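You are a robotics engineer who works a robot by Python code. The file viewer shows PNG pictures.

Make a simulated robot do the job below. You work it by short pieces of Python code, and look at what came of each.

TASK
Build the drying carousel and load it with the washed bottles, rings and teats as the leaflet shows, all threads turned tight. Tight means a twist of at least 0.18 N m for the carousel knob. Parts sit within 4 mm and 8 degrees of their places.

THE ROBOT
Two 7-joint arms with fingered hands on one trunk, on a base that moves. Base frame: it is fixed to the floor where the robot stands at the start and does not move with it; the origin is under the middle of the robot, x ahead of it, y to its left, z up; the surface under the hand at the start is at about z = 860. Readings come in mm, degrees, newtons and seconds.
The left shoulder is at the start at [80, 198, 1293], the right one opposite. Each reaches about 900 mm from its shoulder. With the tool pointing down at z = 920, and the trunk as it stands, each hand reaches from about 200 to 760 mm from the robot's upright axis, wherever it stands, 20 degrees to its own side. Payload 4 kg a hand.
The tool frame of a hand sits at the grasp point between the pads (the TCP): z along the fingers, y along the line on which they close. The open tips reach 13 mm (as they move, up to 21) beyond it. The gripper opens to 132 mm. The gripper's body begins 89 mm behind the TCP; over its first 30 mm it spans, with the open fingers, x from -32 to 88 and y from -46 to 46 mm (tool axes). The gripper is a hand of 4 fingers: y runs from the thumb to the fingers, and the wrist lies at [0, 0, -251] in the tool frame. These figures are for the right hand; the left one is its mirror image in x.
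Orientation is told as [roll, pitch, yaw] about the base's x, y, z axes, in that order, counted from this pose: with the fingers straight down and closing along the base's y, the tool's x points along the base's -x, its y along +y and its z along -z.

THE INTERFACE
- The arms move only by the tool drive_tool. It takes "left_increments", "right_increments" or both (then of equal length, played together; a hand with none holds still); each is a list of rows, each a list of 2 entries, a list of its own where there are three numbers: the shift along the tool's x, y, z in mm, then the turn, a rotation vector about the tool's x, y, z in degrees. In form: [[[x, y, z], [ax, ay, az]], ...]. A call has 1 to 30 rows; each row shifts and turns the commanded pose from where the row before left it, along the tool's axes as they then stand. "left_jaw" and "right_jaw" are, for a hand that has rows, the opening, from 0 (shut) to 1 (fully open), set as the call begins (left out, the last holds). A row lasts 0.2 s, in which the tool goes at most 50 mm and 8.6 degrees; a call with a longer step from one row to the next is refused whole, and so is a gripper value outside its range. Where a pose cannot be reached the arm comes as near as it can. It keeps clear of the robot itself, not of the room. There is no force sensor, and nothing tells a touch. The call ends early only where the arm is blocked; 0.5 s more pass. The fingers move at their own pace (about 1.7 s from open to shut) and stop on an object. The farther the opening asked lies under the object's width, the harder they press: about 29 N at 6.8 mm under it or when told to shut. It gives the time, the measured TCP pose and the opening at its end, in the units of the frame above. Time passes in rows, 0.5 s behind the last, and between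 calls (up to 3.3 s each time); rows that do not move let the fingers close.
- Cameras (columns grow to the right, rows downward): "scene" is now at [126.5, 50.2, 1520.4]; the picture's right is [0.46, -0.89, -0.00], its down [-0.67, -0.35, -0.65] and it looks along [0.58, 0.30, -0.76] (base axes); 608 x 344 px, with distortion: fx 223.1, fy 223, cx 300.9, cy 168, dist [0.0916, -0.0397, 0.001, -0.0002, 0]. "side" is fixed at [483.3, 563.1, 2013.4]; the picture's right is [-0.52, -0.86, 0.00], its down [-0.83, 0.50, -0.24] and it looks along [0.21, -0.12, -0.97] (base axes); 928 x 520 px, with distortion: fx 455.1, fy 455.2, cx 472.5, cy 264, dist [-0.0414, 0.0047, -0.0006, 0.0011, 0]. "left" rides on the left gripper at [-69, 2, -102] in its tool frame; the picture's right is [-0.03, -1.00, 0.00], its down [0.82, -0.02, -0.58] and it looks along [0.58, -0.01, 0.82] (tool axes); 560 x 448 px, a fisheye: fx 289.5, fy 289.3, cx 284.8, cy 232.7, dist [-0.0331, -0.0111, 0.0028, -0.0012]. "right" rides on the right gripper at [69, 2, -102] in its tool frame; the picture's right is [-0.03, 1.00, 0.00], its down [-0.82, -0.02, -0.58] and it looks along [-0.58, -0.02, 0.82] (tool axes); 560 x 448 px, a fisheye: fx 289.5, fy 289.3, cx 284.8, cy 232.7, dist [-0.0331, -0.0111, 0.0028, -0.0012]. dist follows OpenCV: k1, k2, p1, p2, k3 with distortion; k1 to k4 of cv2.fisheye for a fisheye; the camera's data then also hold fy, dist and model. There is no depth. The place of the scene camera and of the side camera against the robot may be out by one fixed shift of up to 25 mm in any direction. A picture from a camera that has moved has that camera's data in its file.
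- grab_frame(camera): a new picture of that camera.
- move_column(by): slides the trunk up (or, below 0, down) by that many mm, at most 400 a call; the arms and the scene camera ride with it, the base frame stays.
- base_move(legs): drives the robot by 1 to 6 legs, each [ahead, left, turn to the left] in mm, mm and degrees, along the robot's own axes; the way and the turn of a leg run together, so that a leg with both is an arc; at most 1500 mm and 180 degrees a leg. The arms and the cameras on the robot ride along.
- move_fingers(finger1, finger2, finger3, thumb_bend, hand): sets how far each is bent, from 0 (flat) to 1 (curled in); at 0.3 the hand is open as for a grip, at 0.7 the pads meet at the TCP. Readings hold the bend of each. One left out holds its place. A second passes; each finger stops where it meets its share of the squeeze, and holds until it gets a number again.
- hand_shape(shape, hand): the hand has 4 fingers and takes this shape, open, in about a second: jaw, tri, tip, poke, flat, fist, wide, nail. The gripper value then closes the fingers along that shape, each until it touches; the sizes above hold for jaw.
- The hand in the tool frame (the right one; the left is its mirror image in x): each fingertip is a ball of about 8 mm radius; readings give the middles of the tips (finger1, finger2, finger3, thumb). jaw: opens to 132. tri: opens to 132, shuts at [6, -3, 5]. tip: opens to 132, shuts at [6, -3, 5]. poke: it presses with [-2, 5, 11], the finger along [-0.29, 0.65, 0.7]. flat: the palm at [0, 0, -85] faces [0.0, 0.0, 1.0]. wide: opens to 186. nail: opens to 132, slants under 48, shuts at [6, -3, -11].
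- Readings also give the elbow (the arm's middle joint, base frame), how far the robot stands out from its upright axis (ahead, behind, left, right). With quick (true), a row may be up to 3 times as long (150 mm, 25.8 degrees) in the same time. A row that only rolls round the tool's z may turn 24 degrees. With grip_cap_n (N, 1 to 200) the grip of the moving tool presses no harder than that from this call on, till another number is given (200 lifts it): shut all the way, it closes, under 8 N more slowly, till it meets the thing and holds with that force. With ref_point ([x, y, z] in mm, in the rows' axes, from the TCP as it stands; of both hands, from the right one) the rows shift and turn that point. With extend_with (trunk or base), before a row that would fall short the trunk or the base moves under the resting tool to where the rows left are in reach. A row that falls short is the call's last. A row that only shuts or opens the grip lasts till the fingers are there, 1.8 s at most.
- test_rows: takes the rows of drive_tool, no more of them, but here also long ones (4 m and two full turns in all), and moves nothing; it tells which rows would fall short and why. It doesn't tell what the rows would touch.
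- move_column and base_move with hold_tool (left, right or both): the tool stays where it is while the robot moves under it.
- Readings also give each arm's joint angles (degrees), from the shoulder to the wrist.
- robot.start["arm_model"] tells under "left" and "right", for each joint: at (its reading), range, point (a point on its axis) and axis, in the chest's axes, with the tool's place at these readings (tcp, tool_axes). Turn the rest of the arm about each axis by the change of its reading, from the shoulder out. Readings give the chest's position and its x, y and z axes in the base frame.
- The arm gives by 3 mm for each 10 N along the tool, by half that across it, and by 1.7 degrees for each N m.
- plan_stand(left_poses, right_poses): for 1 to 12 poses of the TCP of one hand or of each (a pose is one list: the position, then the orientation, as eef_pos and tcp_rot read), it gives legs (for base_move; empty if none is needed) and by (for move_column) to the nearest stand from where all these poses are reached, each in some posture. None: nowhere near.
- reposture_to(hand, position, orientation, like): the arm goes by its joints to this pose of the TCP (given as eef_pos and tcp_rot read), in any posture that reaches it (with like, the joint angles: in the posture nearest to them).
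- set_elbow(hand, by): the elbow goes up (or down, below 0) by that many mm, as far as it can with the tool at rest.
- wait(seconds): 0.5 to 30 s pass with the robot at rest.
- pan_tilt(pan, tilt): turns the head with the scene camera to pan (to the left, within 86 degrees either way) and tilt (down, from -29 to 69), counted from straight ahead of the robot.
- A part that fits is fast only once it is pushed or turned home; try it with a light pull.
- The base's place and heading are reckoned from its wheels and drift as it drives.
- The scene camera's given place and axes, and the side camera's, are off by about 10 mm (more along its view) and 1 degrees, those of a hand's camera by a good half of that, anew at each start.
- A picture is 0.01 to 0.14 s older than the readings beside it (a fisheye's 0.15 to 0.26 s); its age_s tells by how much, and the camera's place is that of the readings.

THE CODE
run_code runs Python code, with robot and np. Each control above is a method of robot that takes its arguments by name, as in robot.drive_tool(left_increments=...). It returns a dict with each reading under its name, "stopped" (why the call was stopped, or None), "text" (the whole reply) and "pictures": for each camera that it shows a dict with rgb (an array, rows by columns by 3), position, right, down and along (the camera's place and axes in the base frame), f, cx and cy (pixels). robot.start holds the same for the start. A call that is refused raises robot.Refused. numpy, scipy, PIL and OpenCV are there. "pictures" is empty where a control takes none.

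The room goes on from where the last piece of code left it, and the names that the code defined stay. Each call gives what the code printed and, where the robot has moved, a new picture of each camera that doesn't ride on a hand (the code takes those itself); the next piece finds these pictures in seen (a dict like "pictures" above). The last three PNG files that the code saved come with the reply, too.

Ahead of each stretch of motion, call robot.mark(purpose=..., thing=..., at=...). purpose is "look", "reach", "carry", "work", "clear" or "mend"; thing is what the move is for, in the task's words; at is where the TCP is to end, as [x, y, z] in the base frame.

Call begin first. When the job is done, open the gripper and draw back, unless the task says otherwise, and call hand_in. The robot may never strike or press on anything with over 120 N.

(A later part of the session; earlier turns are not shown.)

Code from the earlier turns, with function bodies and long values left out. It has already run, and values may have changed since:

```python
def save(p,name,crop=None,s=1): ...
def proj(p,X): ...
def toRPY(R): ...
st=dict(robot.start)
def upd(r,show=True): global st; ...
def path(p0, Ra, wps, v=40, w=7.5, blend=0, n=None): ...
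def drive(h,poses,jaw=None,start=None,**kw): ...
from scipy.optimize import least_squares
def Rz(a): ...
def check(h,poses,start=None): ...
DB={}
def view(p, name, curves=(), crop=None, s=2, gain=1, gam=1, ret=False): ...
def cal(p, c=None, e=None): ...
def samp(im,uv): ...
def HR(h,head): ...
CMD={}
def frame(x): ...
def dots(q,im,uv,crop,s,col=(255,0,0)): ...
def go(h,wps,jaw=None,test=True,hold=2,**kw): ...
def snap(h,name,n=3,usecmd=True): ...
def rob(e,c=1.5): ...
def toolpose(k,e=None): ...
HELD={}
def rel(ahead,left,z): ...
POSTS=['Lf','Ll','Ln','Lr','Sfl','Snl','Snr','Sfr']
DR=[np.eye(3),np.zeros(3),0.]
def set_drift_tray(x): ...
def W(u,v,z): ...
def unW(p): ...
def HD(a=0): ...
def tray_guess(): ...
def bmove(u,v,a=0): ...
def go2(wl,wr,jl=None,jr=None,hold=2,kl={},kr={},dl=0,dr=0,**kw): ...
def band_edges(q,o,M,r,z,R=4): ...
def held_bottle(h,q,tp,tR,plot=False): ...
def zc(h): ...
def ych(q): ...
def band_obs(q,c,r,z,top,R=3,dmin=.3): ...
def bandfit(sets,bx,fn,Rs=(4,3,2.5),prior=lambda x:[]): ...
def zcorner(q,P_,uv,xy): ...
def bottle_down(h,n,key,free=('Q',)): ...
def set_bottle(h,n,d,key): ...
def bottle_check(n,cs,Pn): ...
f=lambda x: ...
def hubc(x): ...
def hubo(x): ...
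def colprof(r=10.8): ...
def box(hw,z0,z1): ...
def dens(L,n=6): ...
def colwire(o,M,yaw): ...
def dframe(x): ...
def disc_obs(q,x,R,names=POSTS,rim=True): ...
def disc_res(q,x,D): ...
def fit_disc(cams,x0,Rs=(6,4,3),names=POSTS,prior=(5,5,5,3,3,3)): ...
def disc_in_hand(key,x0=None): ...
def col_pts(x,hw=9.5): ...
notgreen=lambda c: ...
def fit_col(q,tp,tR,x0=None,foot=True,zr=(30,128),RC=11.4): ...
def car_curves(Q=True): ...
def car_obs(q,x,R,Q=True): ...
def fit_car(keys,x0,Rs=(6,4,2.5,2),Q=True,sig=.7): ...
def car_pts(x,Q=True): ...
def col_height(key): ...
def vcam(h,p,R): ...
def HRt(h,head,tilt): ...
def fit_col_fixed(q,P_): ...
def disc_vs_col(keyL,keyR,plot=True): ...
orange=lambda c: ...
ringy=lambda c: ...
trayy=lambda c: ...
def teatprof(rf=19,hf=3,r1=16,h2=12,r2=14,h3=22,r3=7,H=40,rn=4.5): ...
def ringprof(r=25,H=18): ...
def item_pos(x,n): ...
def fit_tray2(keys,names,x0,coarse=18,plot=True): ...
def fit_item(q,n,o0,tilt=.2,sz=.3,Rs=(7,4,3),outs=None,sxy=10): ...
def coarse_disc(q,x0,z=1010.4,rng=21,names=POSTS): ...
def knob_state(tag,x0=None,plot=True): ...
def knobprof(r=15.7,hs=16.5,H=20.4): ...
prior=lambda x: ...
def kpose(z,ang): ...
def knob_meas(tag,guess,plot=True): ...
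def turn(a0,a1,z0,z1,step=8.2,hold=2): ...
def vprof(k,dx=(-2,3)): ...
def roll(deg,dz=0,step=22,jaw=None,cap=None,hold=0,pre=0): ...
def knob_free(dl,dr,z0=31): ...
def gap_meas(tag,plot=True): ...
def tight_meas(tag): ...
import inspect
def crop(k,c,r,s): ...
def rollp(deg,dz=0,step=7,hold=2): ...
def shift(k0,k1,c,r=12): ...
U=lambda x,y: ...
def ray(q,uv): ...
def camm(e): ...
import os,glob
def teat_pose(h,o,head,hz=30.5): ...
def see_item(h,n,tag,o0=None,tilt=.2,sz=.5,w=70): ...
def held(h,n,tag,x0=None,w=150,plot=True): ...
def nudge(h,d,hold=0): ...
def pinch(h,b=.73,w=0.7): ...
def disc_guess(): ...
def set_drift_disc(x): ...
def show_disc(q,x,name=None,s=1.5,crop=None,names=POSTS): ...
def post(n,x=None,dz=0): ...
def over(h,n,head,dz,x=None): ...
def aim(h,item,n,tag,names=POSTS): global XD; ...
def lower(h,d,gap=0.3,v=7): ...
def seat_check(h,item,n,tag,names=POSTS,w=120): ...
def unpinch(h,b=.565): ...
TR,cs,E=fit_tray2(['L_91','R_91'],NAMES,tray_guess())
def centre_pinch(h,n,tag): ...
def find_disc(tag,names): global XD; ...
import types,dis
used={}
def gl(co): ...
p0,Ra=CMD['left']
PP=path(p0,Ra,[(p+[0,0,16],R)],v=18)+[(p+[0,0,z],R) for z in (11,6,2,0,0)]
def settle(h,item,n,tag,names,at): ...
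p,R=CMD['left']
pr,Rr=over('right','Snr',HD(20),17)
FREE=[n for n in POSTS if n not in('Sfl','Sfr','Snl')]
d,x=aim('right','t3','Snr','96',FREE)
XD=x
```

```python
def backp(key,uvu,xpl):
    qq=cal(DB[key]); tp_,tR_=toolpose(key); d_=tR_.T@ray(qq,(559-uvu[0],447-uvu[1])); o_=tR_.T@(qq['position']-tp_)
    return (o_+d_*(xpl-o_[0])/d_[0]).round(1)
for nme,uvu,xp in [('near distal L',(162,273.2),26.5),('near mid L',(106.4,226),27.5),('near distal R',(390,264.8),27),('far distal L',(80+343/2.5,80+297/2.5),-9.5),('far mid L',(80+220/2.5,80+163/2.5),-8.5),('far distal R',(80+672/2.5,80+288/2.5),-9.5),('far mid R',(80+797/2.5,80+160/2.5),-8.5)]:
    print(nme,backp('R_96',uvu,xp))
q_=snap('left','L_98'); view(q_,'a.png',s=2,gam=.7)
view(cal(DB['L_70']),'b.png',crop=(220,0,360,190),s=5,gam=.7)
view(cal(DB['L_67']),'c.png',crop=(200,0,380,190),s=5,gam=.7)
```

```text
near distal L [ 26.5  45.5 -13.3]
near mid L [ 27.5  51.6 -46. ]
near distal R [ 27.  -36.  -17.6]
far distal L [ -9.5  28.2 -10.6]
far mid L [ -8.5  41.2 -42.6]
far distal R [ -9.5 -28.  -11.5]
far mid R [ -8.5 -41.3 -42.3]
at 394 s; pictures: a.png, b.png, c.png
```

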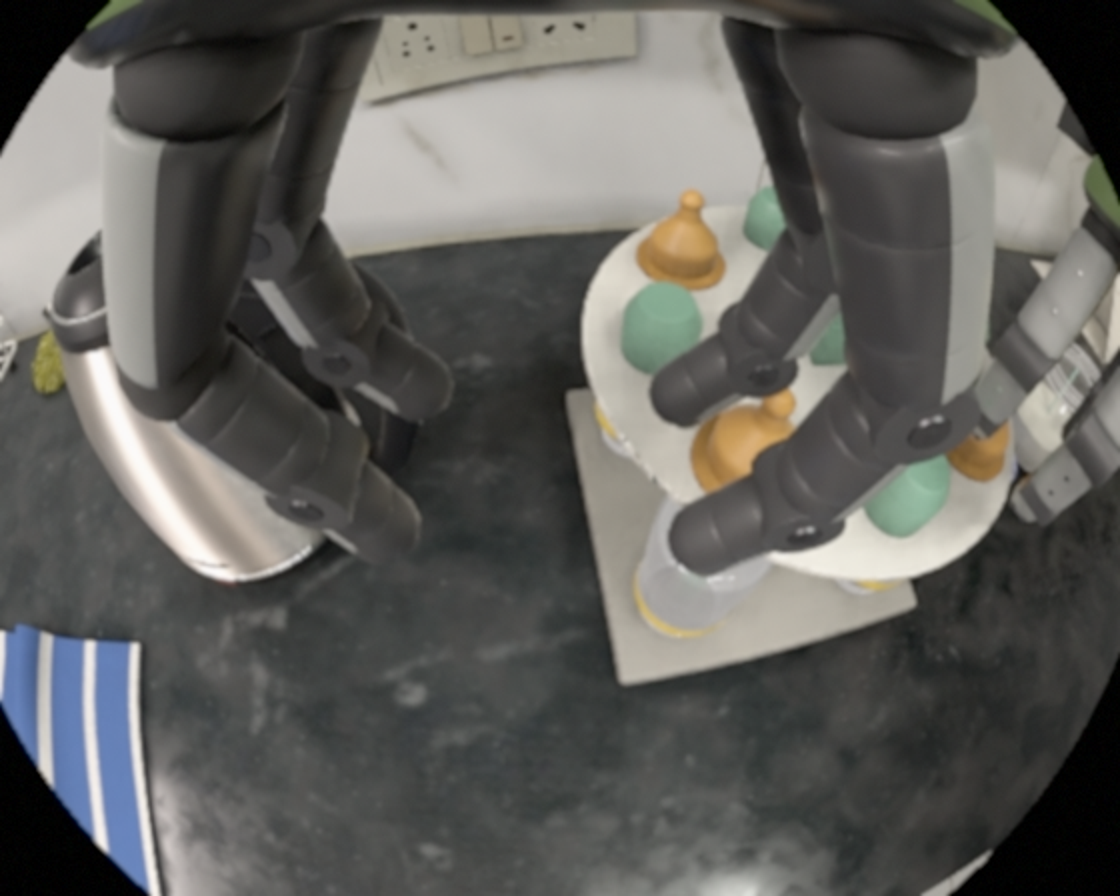

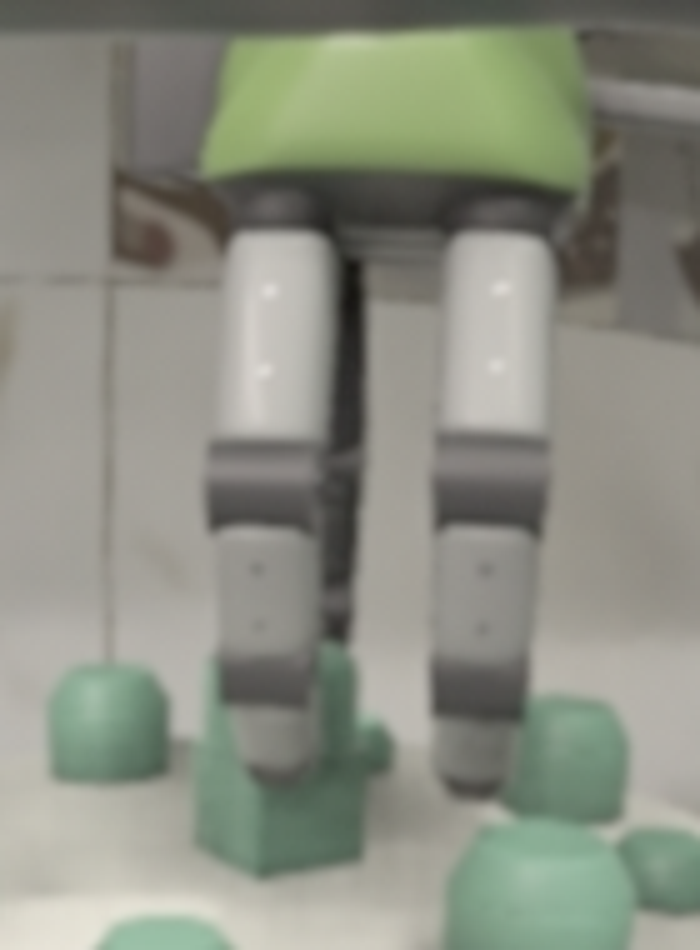

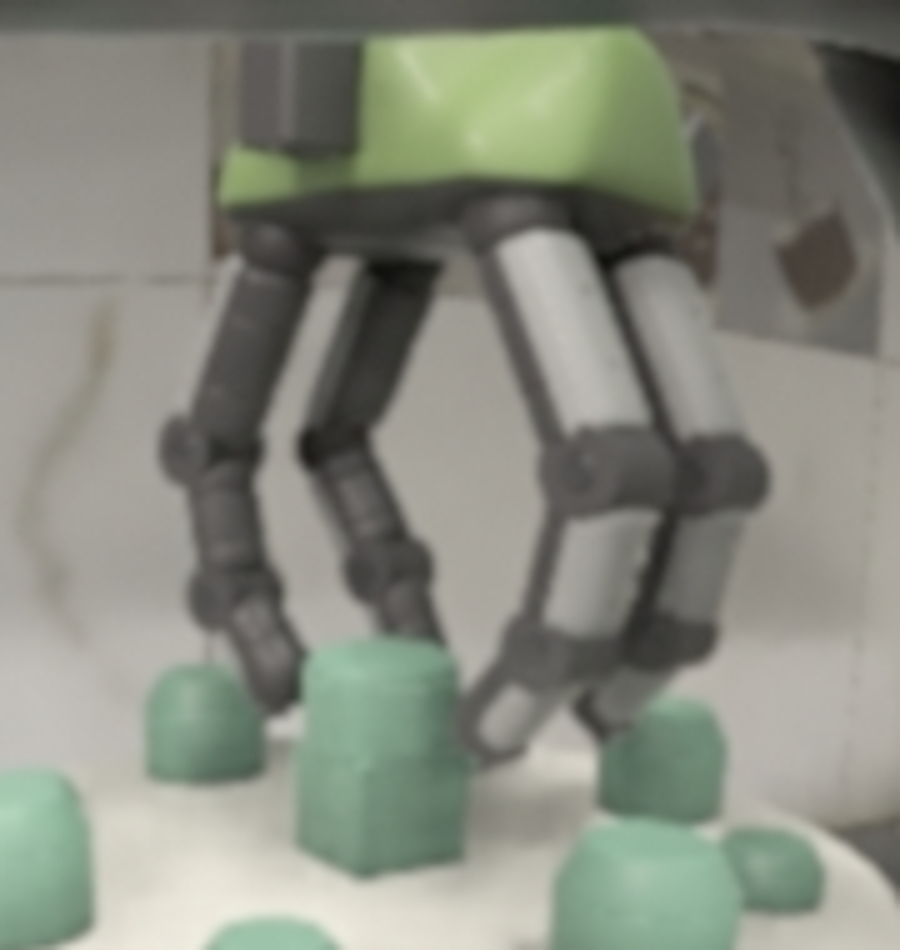

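```python
qq=cal(DB['R_91']); cur=[]
sav=[DR[0].copy(),DR[1].copy(),DR[2]]; set_drift_tray(TR)
for n_ in ('r2','r3','r4'):
    o_=item_pos(TR,n_); print(n_,unW(o_))
    for sx in(-18,18):
        for sy in(-37,37): cur.append([o_+Rz(HD())@[sx,sy,7]])
cur.append(np.array([W(u_,-325,863) for u_ in np.linspace(570,880,12)]))
view(qq,'a.png',curves=cur,crop=(200,230,420,448),s=4,gam=.8)
DR[0],DR[1],DR[2]=sav
view(cal(DB['R_80']),'b.png',crop=(260,60,520,448),s=3,gam=.7)
set_drift_disc(XD)
p,R=CMD['right']; pl,Rl=CMD['left']
robot.mark(purpose='reach',thing='rings',at=W(838,-287,883).round(0).tolist())
go2([(rel(520,130,1086),HR('left',HD(-60)))],[(p+[0,0,33],R),(rel(570,-200,1084),HR('right',HD()))],jl=.44,jr=None,kr=dict(blend=.4,v=35),dl=3,hold=0)
bmove(235,-80); upd(robot.wait(seconds=.5))
snap('left','L_99'); snap('right','R_99')
NAMES=['r1','r2','r3','r4']
TR,cs,E=fit_tray2(['L_99','R_99'],NAMES,tray_guess()); print(tray_guess()); os.replace('a.png','c.png')
set_drift_tray(TR); qq=cal(DB['R_99']); cur=[]
for n_ in ('r2','r3','r4'):
    o_=item_pos(TR,n_)
    for sx in(-18,18):
        for sy in(-37,37): cur.append([o_+Rz(HD())@[sx,sy,7]])
view(qq,'a.png',curves=cur,crop=(180,230,400,448),s=4,gam=.8)
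```

```text
r2 [ 598.62 -272.18  863.  ]
r3 [ 684.43 -279.34  863.  ]
r4 [ 837.72 -287.31  863.  ]
base [235.13 -94.26] 0.8 t 402.1
tray [26.31 86.13  7.72] n 134 med px 0.27 e [[0.0, -0.2, 0.1], [-0.0, 0.2, -0.2]]
[36.03 73.81  7.23]
at 403 s; pictures: scene, side, b.png, c.png, a.png
```

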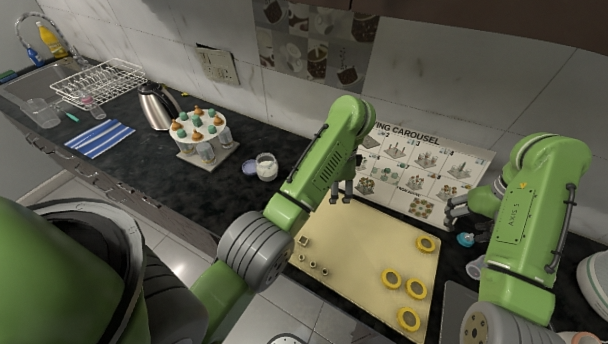

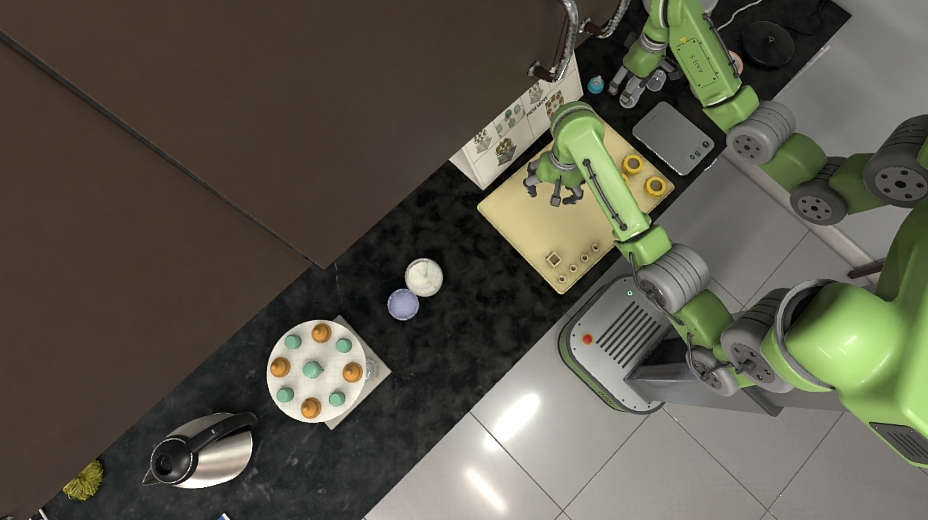

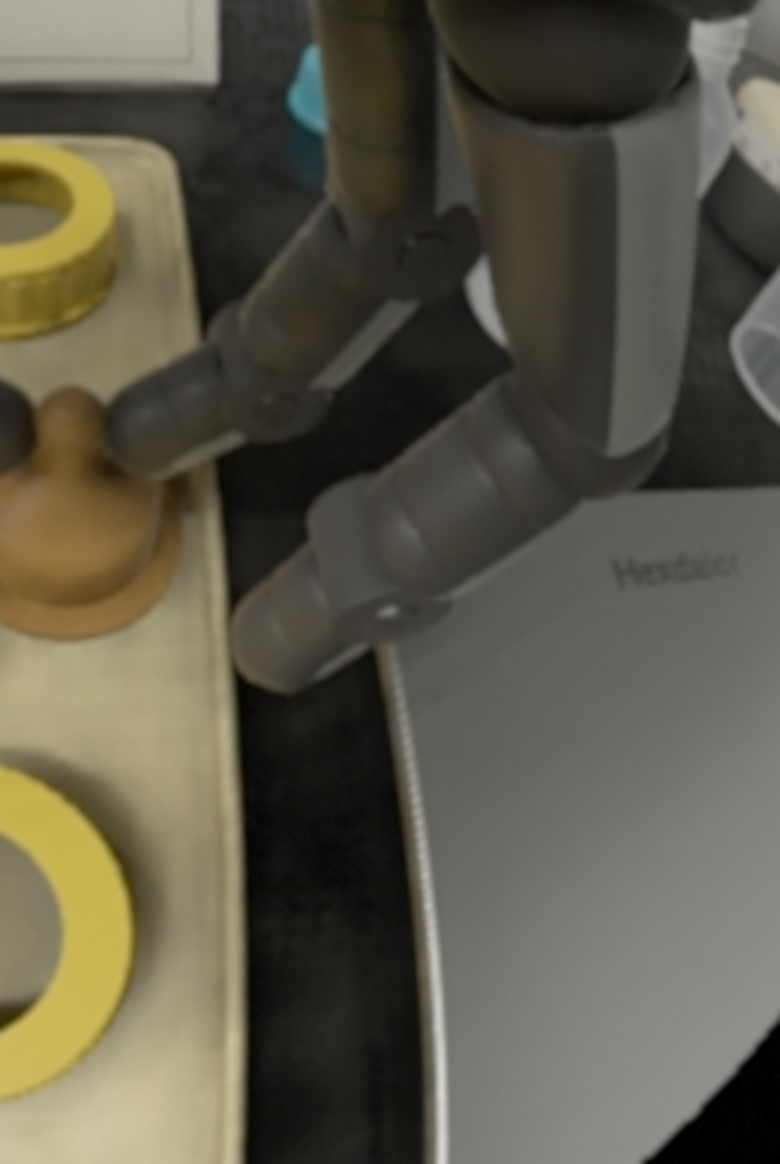

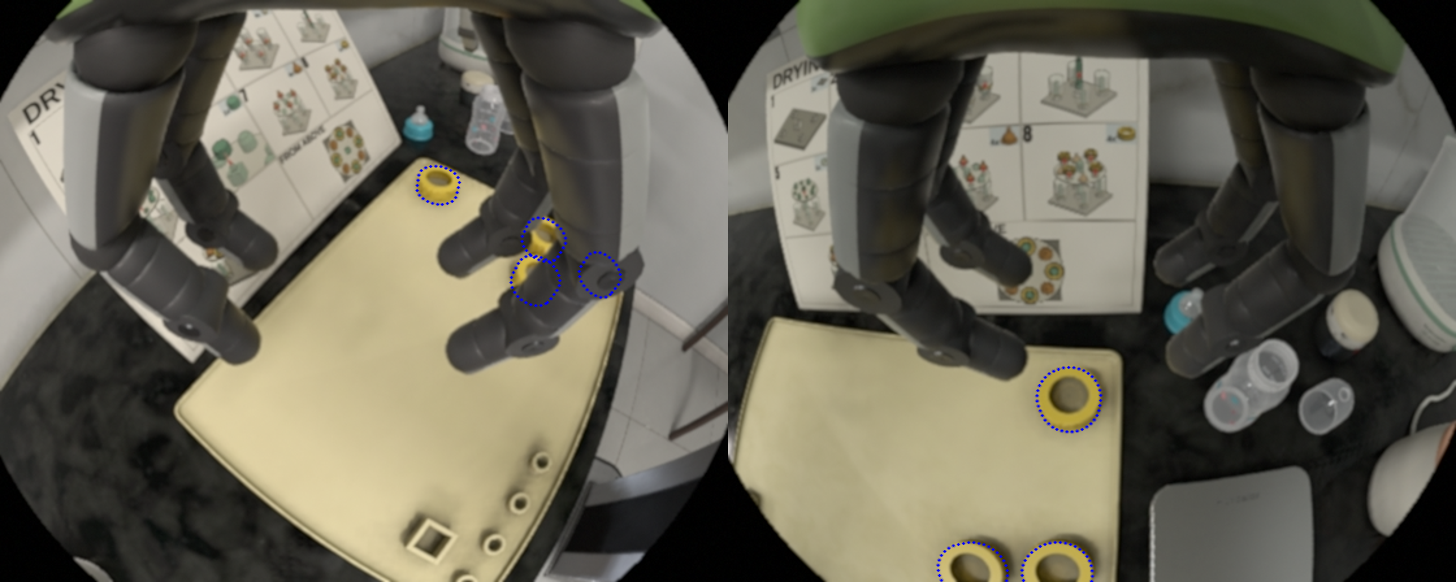

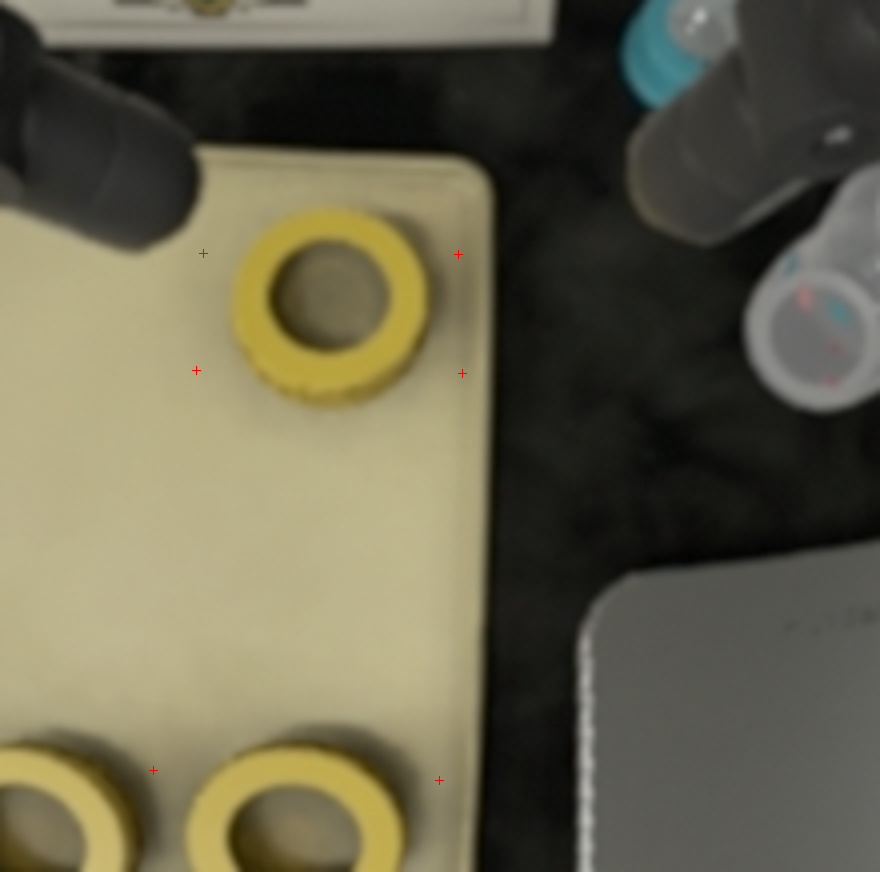

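```python
CMD['left']=toolpose('L_99'); CMD['right']=toolpose('R_99')
p=item_pos(TR,'r4')+[0,0,18.5]; R=HR('right',HD())
robot.mark(purpose='reach',thing='ring',at=p.round(1).tolist())
go('right',[(p+[0,0,50],R),(p,R)],blend=.5,jaw=.44)
x,it=see_item('right','r4','100',w=190)
```

```text
r4 [944.28  19.34 863.06   0.04   0.06] moved [ 1.1 -1.3  0.1] n 184 in tool [-1.2 -2.1 18.1] tips [[18.4, 37.4, 4.6], [-18.2, 35.8, 4.7], [-18.3, -35.9, 5.4], [18.6, -37.2, 4.9]]
at 405 s; pictures: scene, side, a.png
```

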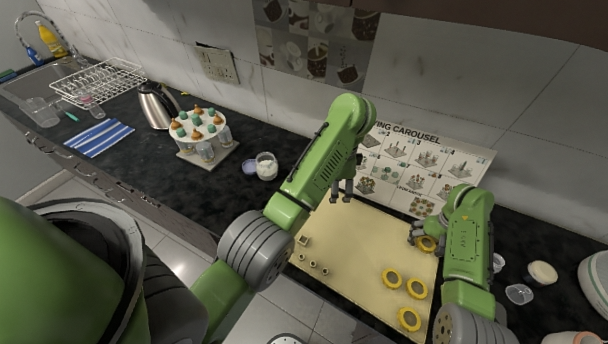

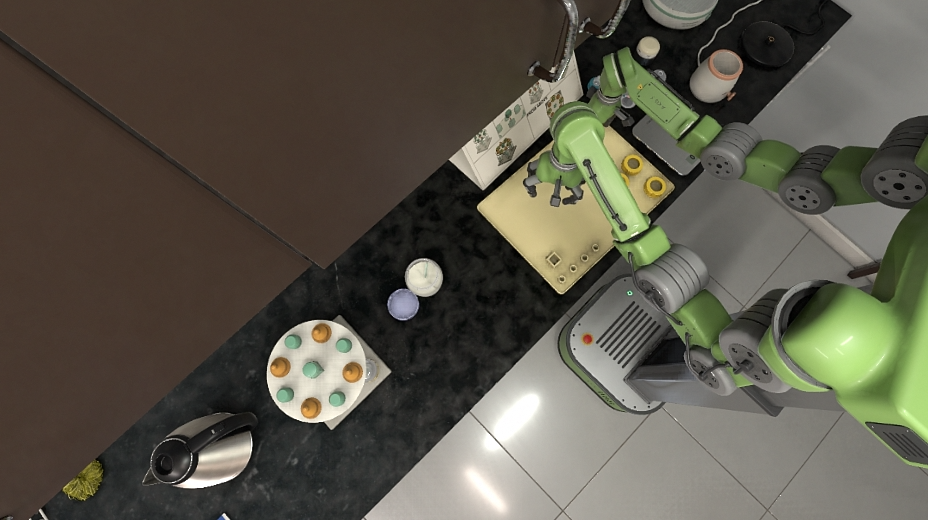

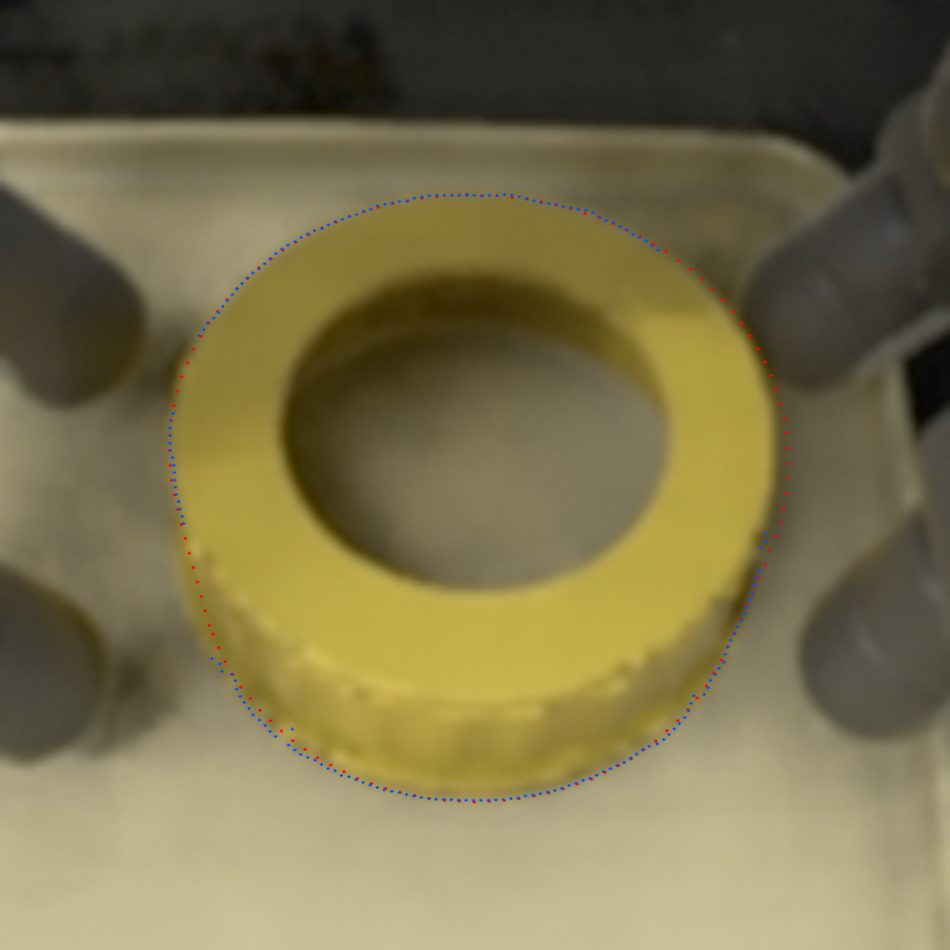

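```python
def close_on(h,d,jaw=.2,cap=10):
    p,R=CMD[h]; d=np.array(d,float)
    upd(robot.drive_tool(**{h+'_increments':[[d.tolist(),[0,0,0]]]+[[[0,0,0],[0,0,0]]]*4,h+'_jaw':jaw},grip_cap_n=cap)); CMD[h]=(p+R@d,R)
    print('closed',st[h+'_grip_width'],st[h+'_fingertips'])
close_on('right',[it[0],it[1]*.8,0])
x,it=see_item('right','r4','101',o0=x[:3],tilt=3,sz=1,w=190)
```

```text
closed 37.5 [[17.9, 26.9, 5.0], [-17.5, 26.1, 4.9], [-17.5, -25.8, 5.4], [18.9, -25.9, 4.9]]
r4 [943.08  19.29 864.43   1.57   0.7 ] moved [-1.2 -0.   1.4] n 145 in tool [ 1.4  0.1 16.7] tips [[17.9, 26.9, 5.0], [-17.5, 26.1, 4.9], [-17.5, -25.8, 5.4], [18.9, -25.9, 4.9]]
at 406 s; pictures: scene, side, a.png
```

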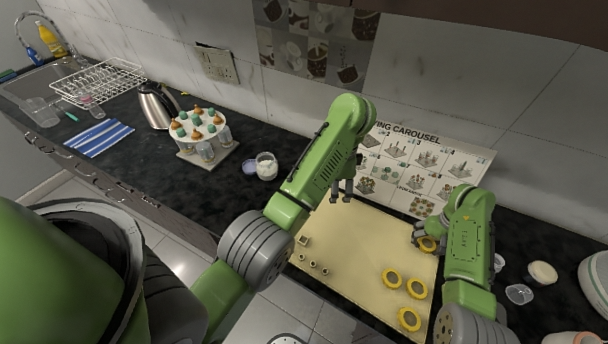

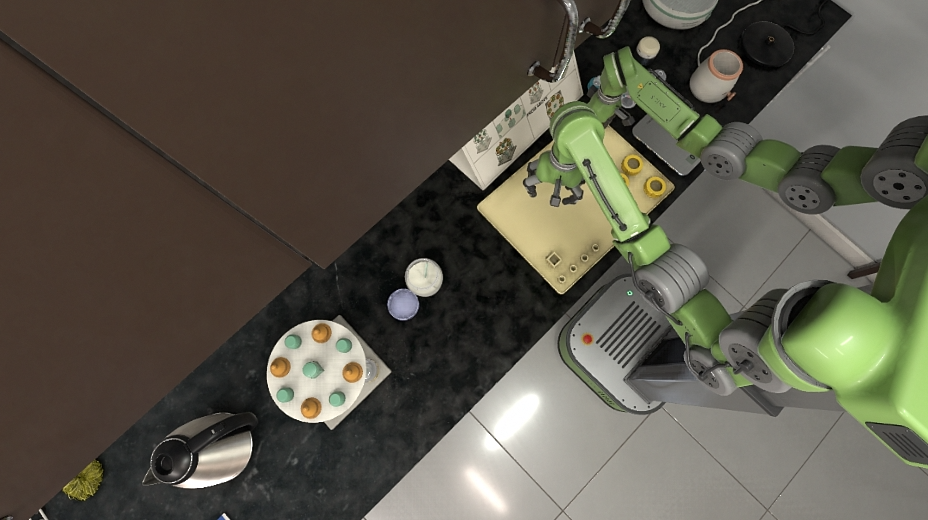

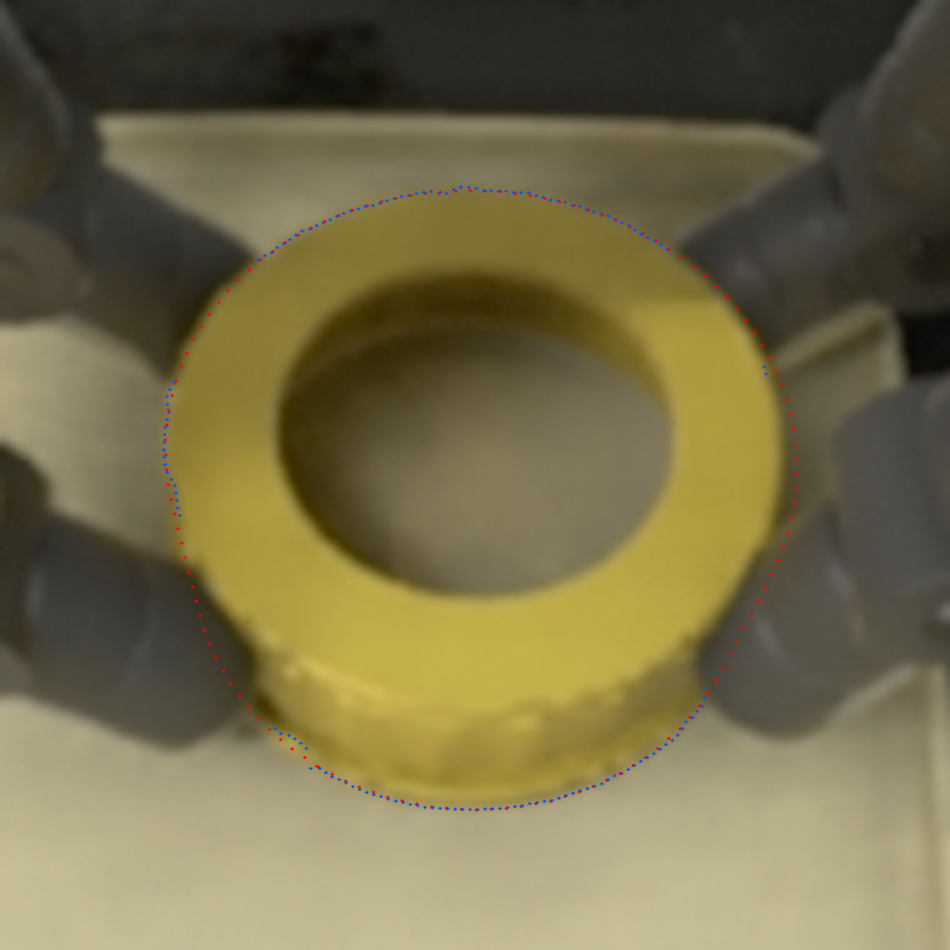

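```python
HELD['right']=(np.array([0.4,0,17.6]),np.array([0,0,-1.]))
pl=item_pos(TR,'r1')+[0,1.2,19.3]; Rl=HR('left',HD(-88))
p,R=CMD['right']
robot.mark(purpose='reach',thing='ring',at=pl.round(1).tolist())
go2([(pl+[0,0,55],Rl),(pl,Rl)],[(p+[0,0,12],R),(p+[0,0,130],R),(W(765,-405,1070),R)],kl=dict(blend=.5),kr=dict(blend=.5,v=35),dl=3,dr=0)
x,itl=see_item('left','r1','102',w=190); q_=snap('right','R_102'); view(q_,'b.png',crop=(170,120,400,340),s=3,gam=.8); print(st['right_fingertips'])
```

```text
r1 [765.78  34.4  863.42   0.05  -0.06] moved [-0.1  0.5  0.4] n 120 in tool [ 1.1  0.7 18.5] tips [[-17.3, 37.2, 5.1], [17.8, 37.3, 4.7], [17.3, -36.6, 5.0], [-18.4, -36.7, 5.3]]
[[17.9, 26.9, 5.0], [-17.5, 26.1, 4.9], [-17.5, -25.8, 5.4], [18.9, -25.0, 4.5]]
at 410 s; pictures: scene, side, a.png, b.png
```

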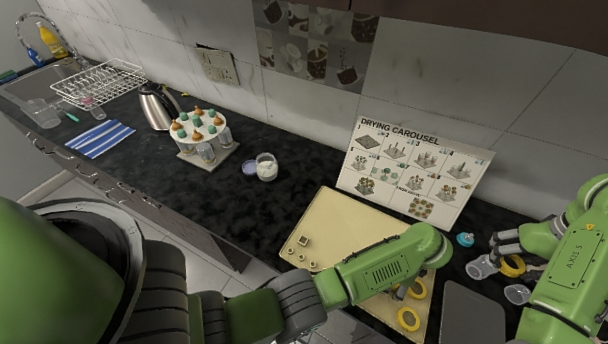

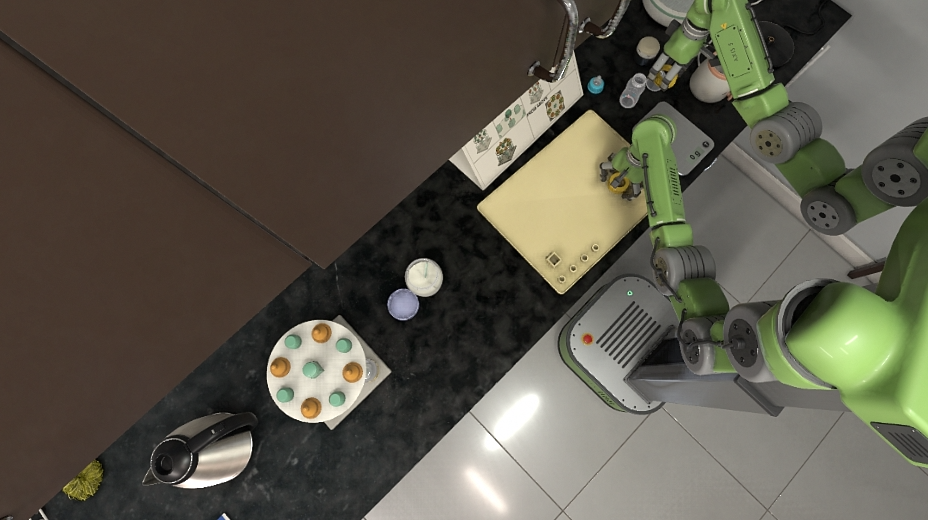

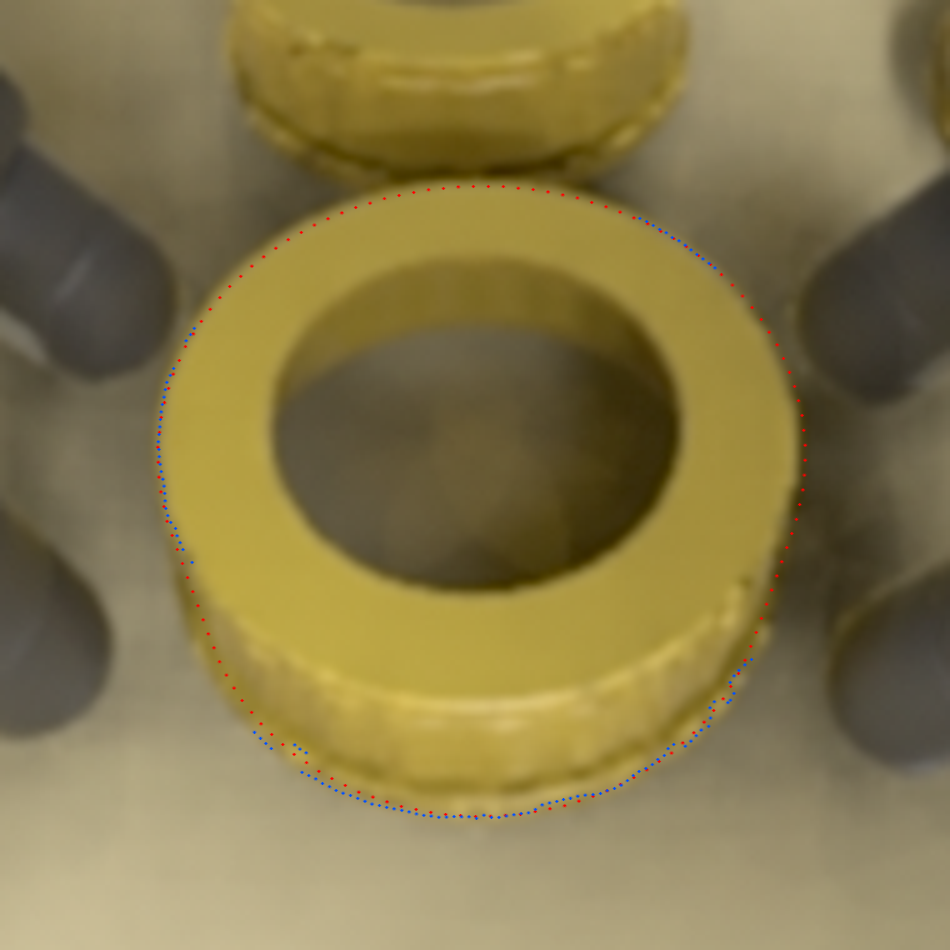

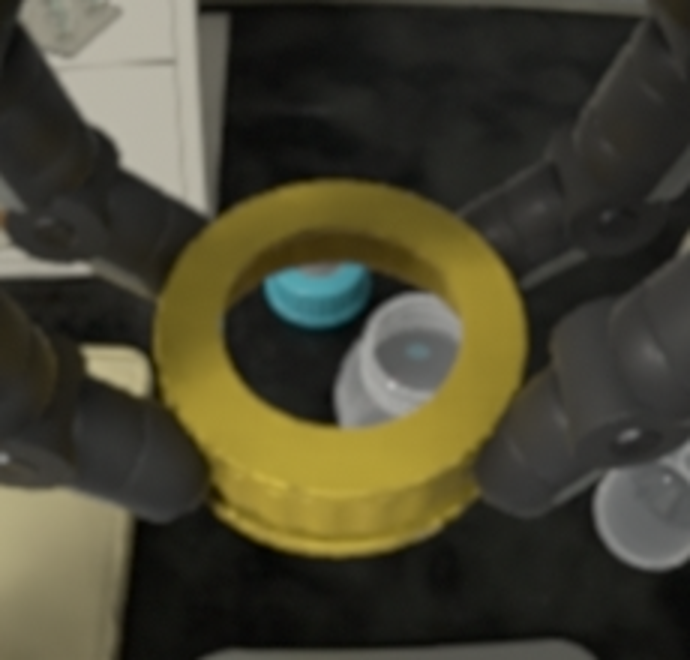

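```python
close_on('left',[itl[0]*.7,itl[1]*.7,0])
snap('left','L_103')
def circ(o,M,r,z,n=72):
    a_=np.linspace(0,2*np.pi,n,endpoint=False); return o+np.c_[r*np.cos(a_),r*np.sin(a_),np.full(n,z)]@M.T
def hole_edges(q,o,M,r,z,Rpx=5):
    # strongest step from the bright yellow top face, going inwards
    P3=circ(o,M,r,z); u=proj(q,P3); nn=proj(q,circ(o,M,r+1,z))-u; nn/=np.linalg.norm(nn,axis=1)[:,None]
    ts=np.arange(-Rpx,Rpx+.01,.25); im=q['rgb'].astype(np.float32); out=[];ok=[]
    for ui,ni in zip(u,nn):
        pr=np.stack([samp(im[...,k],ui+ts[:,None]*ni) for k in range(3)],1)
        gr=np.linalg.norm(pr[4:]-pr[:-4],axis=1); k=np.argmax(gr); good=2<k<len(gr)-3 and gr[k]>8
        lo,hi=max(0,k-4),min(len(gr),k+5); w_=np.clip(gr[lo:hi]-.6*gr[k],0,None); tt=(ts[2:-2][lo:hi]@w_)/max(w_.sum(),1e-9)
        out.append(ui+tt*ni); ok.append(good)
    return np.array(out),nn,np.array(ok)
def fit_hole(q,y0,rh,H,sig=(4,4,3,4,4),free_r=False,Rs=(7,4,3),ro=None):
    y=np.r_[y0,rh].astype(float)
    for Rpx in Rs:
        o,M=frame(y); m,nn,ok=hole_edges(q,o,M,y[5],H,Rpx)
        def f(y):
            o,M=frame(y); e=((proj(q,circ(o,M,y[5],H))-m)*nn).sum(1)[ok]
            return np.r_[rob(e/.3)*.5,(y[:5]-y0)/sig,(y[5]-rh)/(2 if free_r else .02)]
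        so=least_squares(f,y); y=so.x
    o,M=frame(y); e=((proj(q,circ(o,M,y[5],H))-m)*nn).sum(1)[ok]
    return y,m[ok],np.median(abs(e))
for k_,n_ in (('R_100','r4'),('L_102','r1'),('R_15','r4'),('R_99','r4')):
    if k_=='R_15': continue
    q_=cal(DB[k_]); y,m_,e_=fit_hole(q_,np.r_[item_pos(TR,n_),0,0],16.3,21.8,sig=(4,4,.1,.1,.1),free_r=True); print(k_,y.round(2),len(m_),round(e_,2),(y[:3]-item_pos(TR,n_)).round(1))
    tp_,tR_=toolpose(k_); print((tR_.T@(y[:3]-tp_)).round(1))
```

```text
closed 38.2 [[-18.0, 24.2, 4.1], [18.0, 26.5, 4.8], [18.0, -27.0, 5.4], [-19.3, -24.8, 4.4]]
R_100 [943.94  19.78 863.    -0.     0.03  16.45] 72 0.18 [ 0.8 -0.9  0. ]
[-1.  -1.5 18.1]
L_102 [766.39  34.24 863.     0.    -0.    16.79] 72 0.11 [0.5 0.3 0. ]
[ 1.5  0.2 18.9]
R_99 [944.07  20.49 863.     0.    -0.    16.55] 72 0.08 [ 0.9 -0.1  0. ]
[-30.9  17.1 218.3]
at 412 s; pictures: scene, side
```

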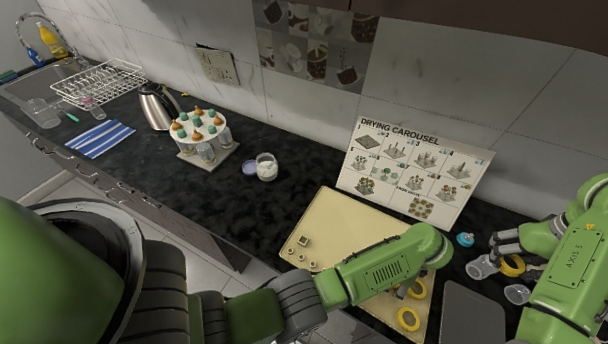

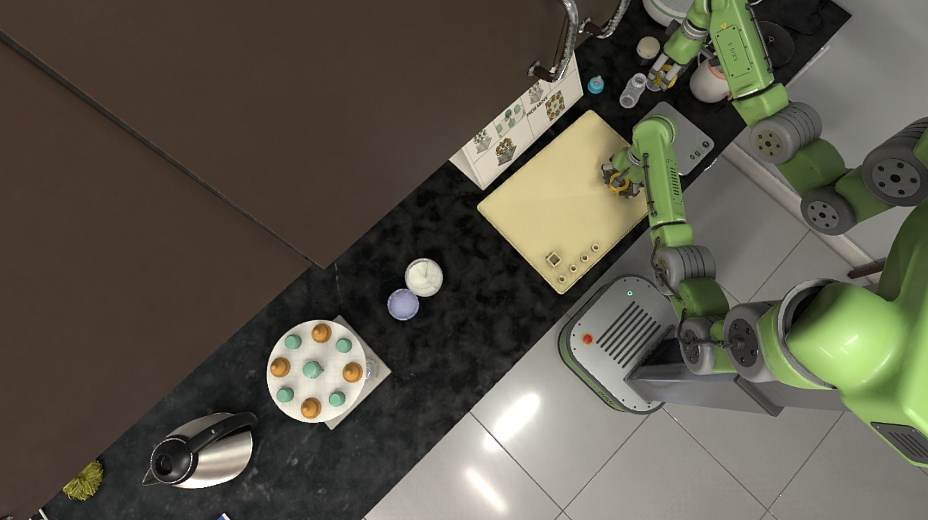

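```python
RH=16.55; RHT=21.8
def held_ring(h,tag,x0=(0,0,17.8)):
    key=h[0].upper()+'_'+tag; q=snap(h,key); tp,tR=toolpose(key)
    y,m,e=fit_hole(q,np.r_[tp+tR@np.array(x0),0,0],RH,RHT,sig=(2,2,1.2,3,3)); o,M=frame(y)
    HELD[h]=(tR.T@(o-tp),tR.T@M[:,2]); print(h,'ring',HELD[h][0].round(1),'axis',HELD[h][1].round(3),len(m),round(e,2),st[h+'_fingertips']); return y
p,R=CMD['left']
robot.mark(purpose='carry',thing='rings',at=W(925,672,1033).round(0).tolist())
go2([(p+[0,0,12],R),(p+[0,0,80],R),(rel(560,150,1097),HR('left',HD(-92)))],[(rel(560,-150,1090),HR('right',HD(-4)))],kl=dict(blend=.6,v=40),dr=5,hold=0)
bmove(244,550); upd(robot.wait(seconds=.5))
held_ring('left','104'); held_ring('right','104')
LARGE=['Lf','Ll','Ln','Lr']
find_disc('104',LARGE); CMD['left']=toolpose('L_104'); CMD['right']=toolpose('R_104')
```

```text
base [241.   540.16] 0.9 t 419.6
left ring [-0.8  0.2 15.8] axis [ 0.01 -0.   -1.  ] 68 0.21 [[-18.0, 24.2, 4.1], [18.0, 26.5, 4.8], [17.9, -27.0, 4.4], [-19.2, -24.5, 4.2]]
right ring [ 1.   0.7 16.6] axis [ 0.02 -0.02 -1.  ] 72 0.13 [[17.9, 26.9, 5.0], [-17.5, 26.1, 4.9], [-17.5, -25.8, 5.4], [18.3, -26.0, 5.0]]
Traceback (most recent call last):
  File "code92", line 7, in coarse_disc
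    c,pf=DO[n]; X3,u,nn=outline(q,(0,0),pf,4,M=lambda X:X@M.T+o+M@np.r_[c,0]); L.append(((X3-o)@M+[0,0,z],nn))
                        ~~~~~~~^^^^^^^^^^^^^^^^^^^^^^^^^^^^^^^^^^^^^^^^^^^^^^
  File "code19", line 12, in outline
    X=solid_pts(c,prof) if len(prof)>1 else circ(c,prof[0][1],prof[0][0],120)
      ~~~~~~~~~^^^^^^^^
  File "code19", line 8, in solid_pts
    for t in np.linspace(0,1,max(2,int(abs(z1-z0)/dz)+1)): out.append(circ(c,r0+t*(r1-r0),z0+t*(z1-z0),n))
                                                                      ~~~~^^^^^^^^^^^^^^^^^^^^^^^^^^^^^^^
  File "code158", line 4, in circ
    a_=np.linspace(0,2*np.pi,n,endpoint=False); return o+np.c_[r*np.cos(a_),r*np.sin(a_),np.full(n,z)]@M.T
                                                         ~~~~~~~~~~~~~~~~~~~~~~~~~~~~~~~~~~~~~~~~~~~~~^~~~
ValueError: matmul: Input operand 1 does not have enough dimensions (has 0, gufunc core with signature (n?,k),(k,m?)->(n?,m?) requires 1)
at 420 s; pictures: scene, side
```

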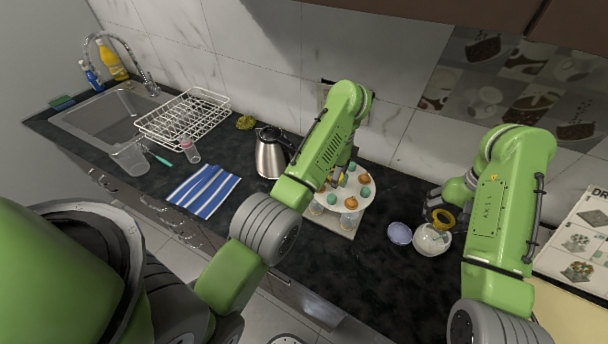

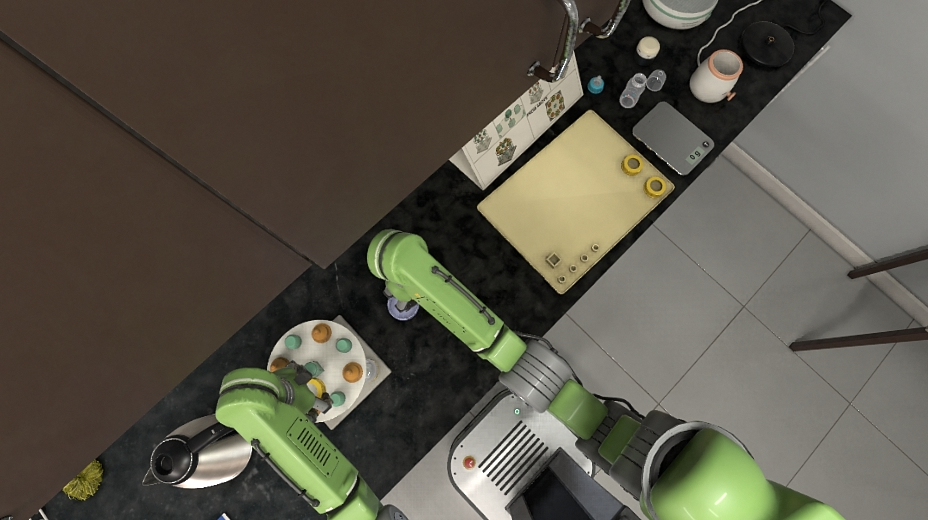

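```python
src=inspect.getsource(hole_edges)+inspect.getsource(fit_hole); circ3=circ
exec(src.replace('circ(','circ3('))
def circ(c,r,z,n=60):
    a=np.linspace(0,2*np.pi,n); return np.c_[c[0]+r*np.cos(a),c[1]+r*np.sin(a),np.full(n,float(z))]
LARGE=['Lf','Ll','Ln','Lr']
find_disc('104',LARGE); CMD['left']=toolpose('L_104'); CMD['right']=toolpose('R_104')
```

```text
[601.05 923.21  17.26] [602.05 920.21  18.26]
disc n [176, 73] med 0.24
[ 600.67  920.28 1011.12    0.43    0.05   17.83]
at 420 s; pictures: a.png
```

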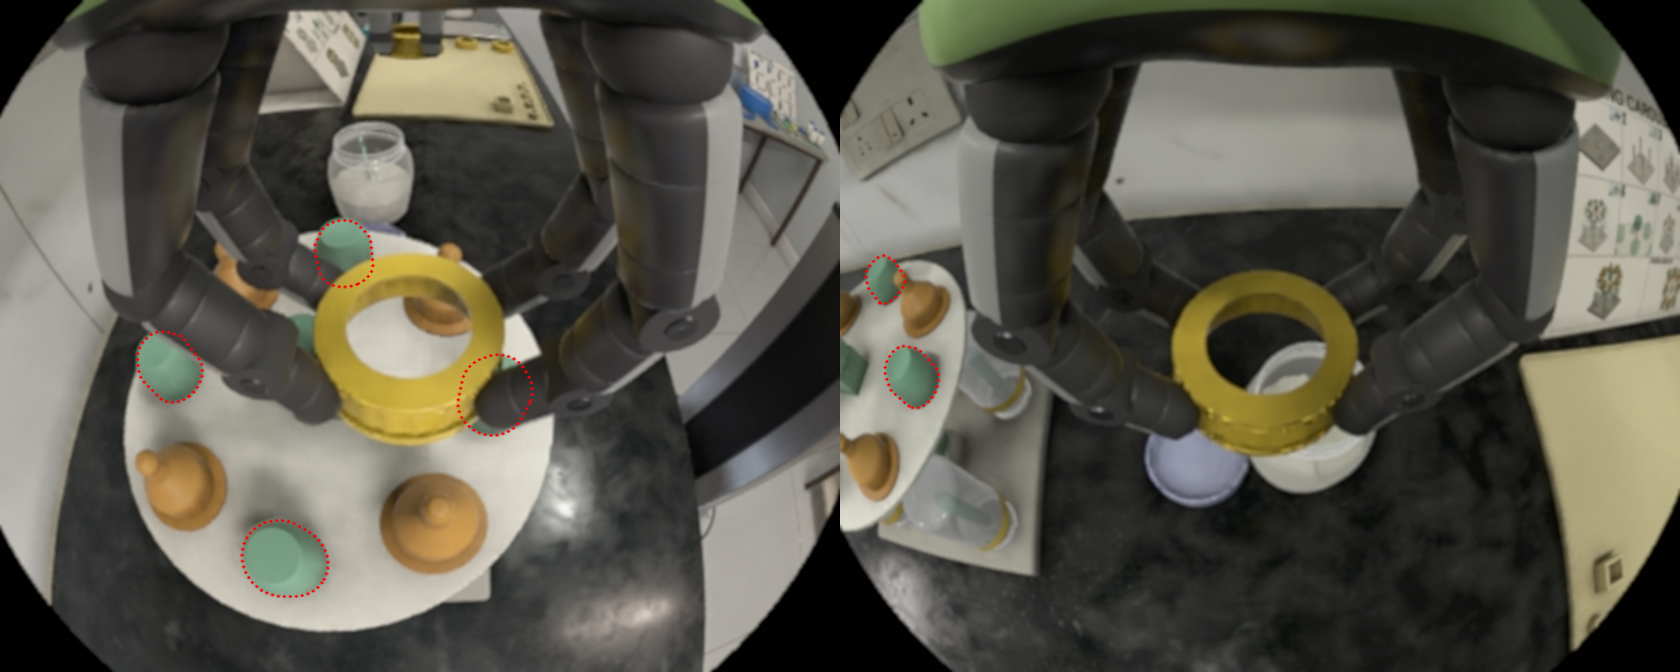

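```python
set_drift_disc(XD)
def ring_aim(h,n,tag,names,x0=None):
    y=held_ring(h,tag,x0 if x0 is not None else (0,0,17)); key=h[0].upper()+'_'+tag; q=cal(DB[key])
    x=fit_disc([q],XD,Rs=(6,4,3),names=names,prior=(3,3,1.5,.3,.3,.5)); o,M=frame(y)
    d=post(n,x)-(o+M[:,2]*18-[0,0,18]); print('disc',x.round(2),'to post',d.round(2),'tilt',np.degrees(np.arccos(M[:,2]@dframe(x)[1][:,2])).round(1))
    cr=(60,80,500,447); im=show_disc(q,x,s=2.5,crop=cr,names=names); dots(q,im,proj(q,circ3(o,M,RH,RHT,40)),cr,2.5,(0,0,255)); dots(q,im,proj(q,circ3(post(n,x),dframe(x)[1],11.35,25.3,30)),cr,2.5,(255,0,255)); save(im,'a.png')
    return d,x
p,R=over('left','Lf',HD(-94),13)
robot.mark(purpose='carry',thing='ring',at=(p-[0,0,13]).round(1).tolist())
print(check('left',[(p-[0,0,13],R)],CMD['left']))
go('left',[(np.r_[p[:2],1095],R),(p,R)],blend=.4,v=30)
d,x=ring_aim('left','Lf','105',['Ll','Ln','Lr'])
```

```text
True
left ring [ 0.2 -0.2 16.4] axis [ 0.  0. -1.] 71 0.1 [[-18.2, 25.3, 5.4], [17.6, 27.0, 4.8], [18.2, -26.3, 5.2], [-19.2, -24.5, 4.2]]
disc n [158] med 0.16
disc [ 601.53  920.43 1011.79    0.36    0.07   17.55] to post [  0.57   0.28 -11.65] tilt 0.4
at 423 s; pictures: scene, side, a.png
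```

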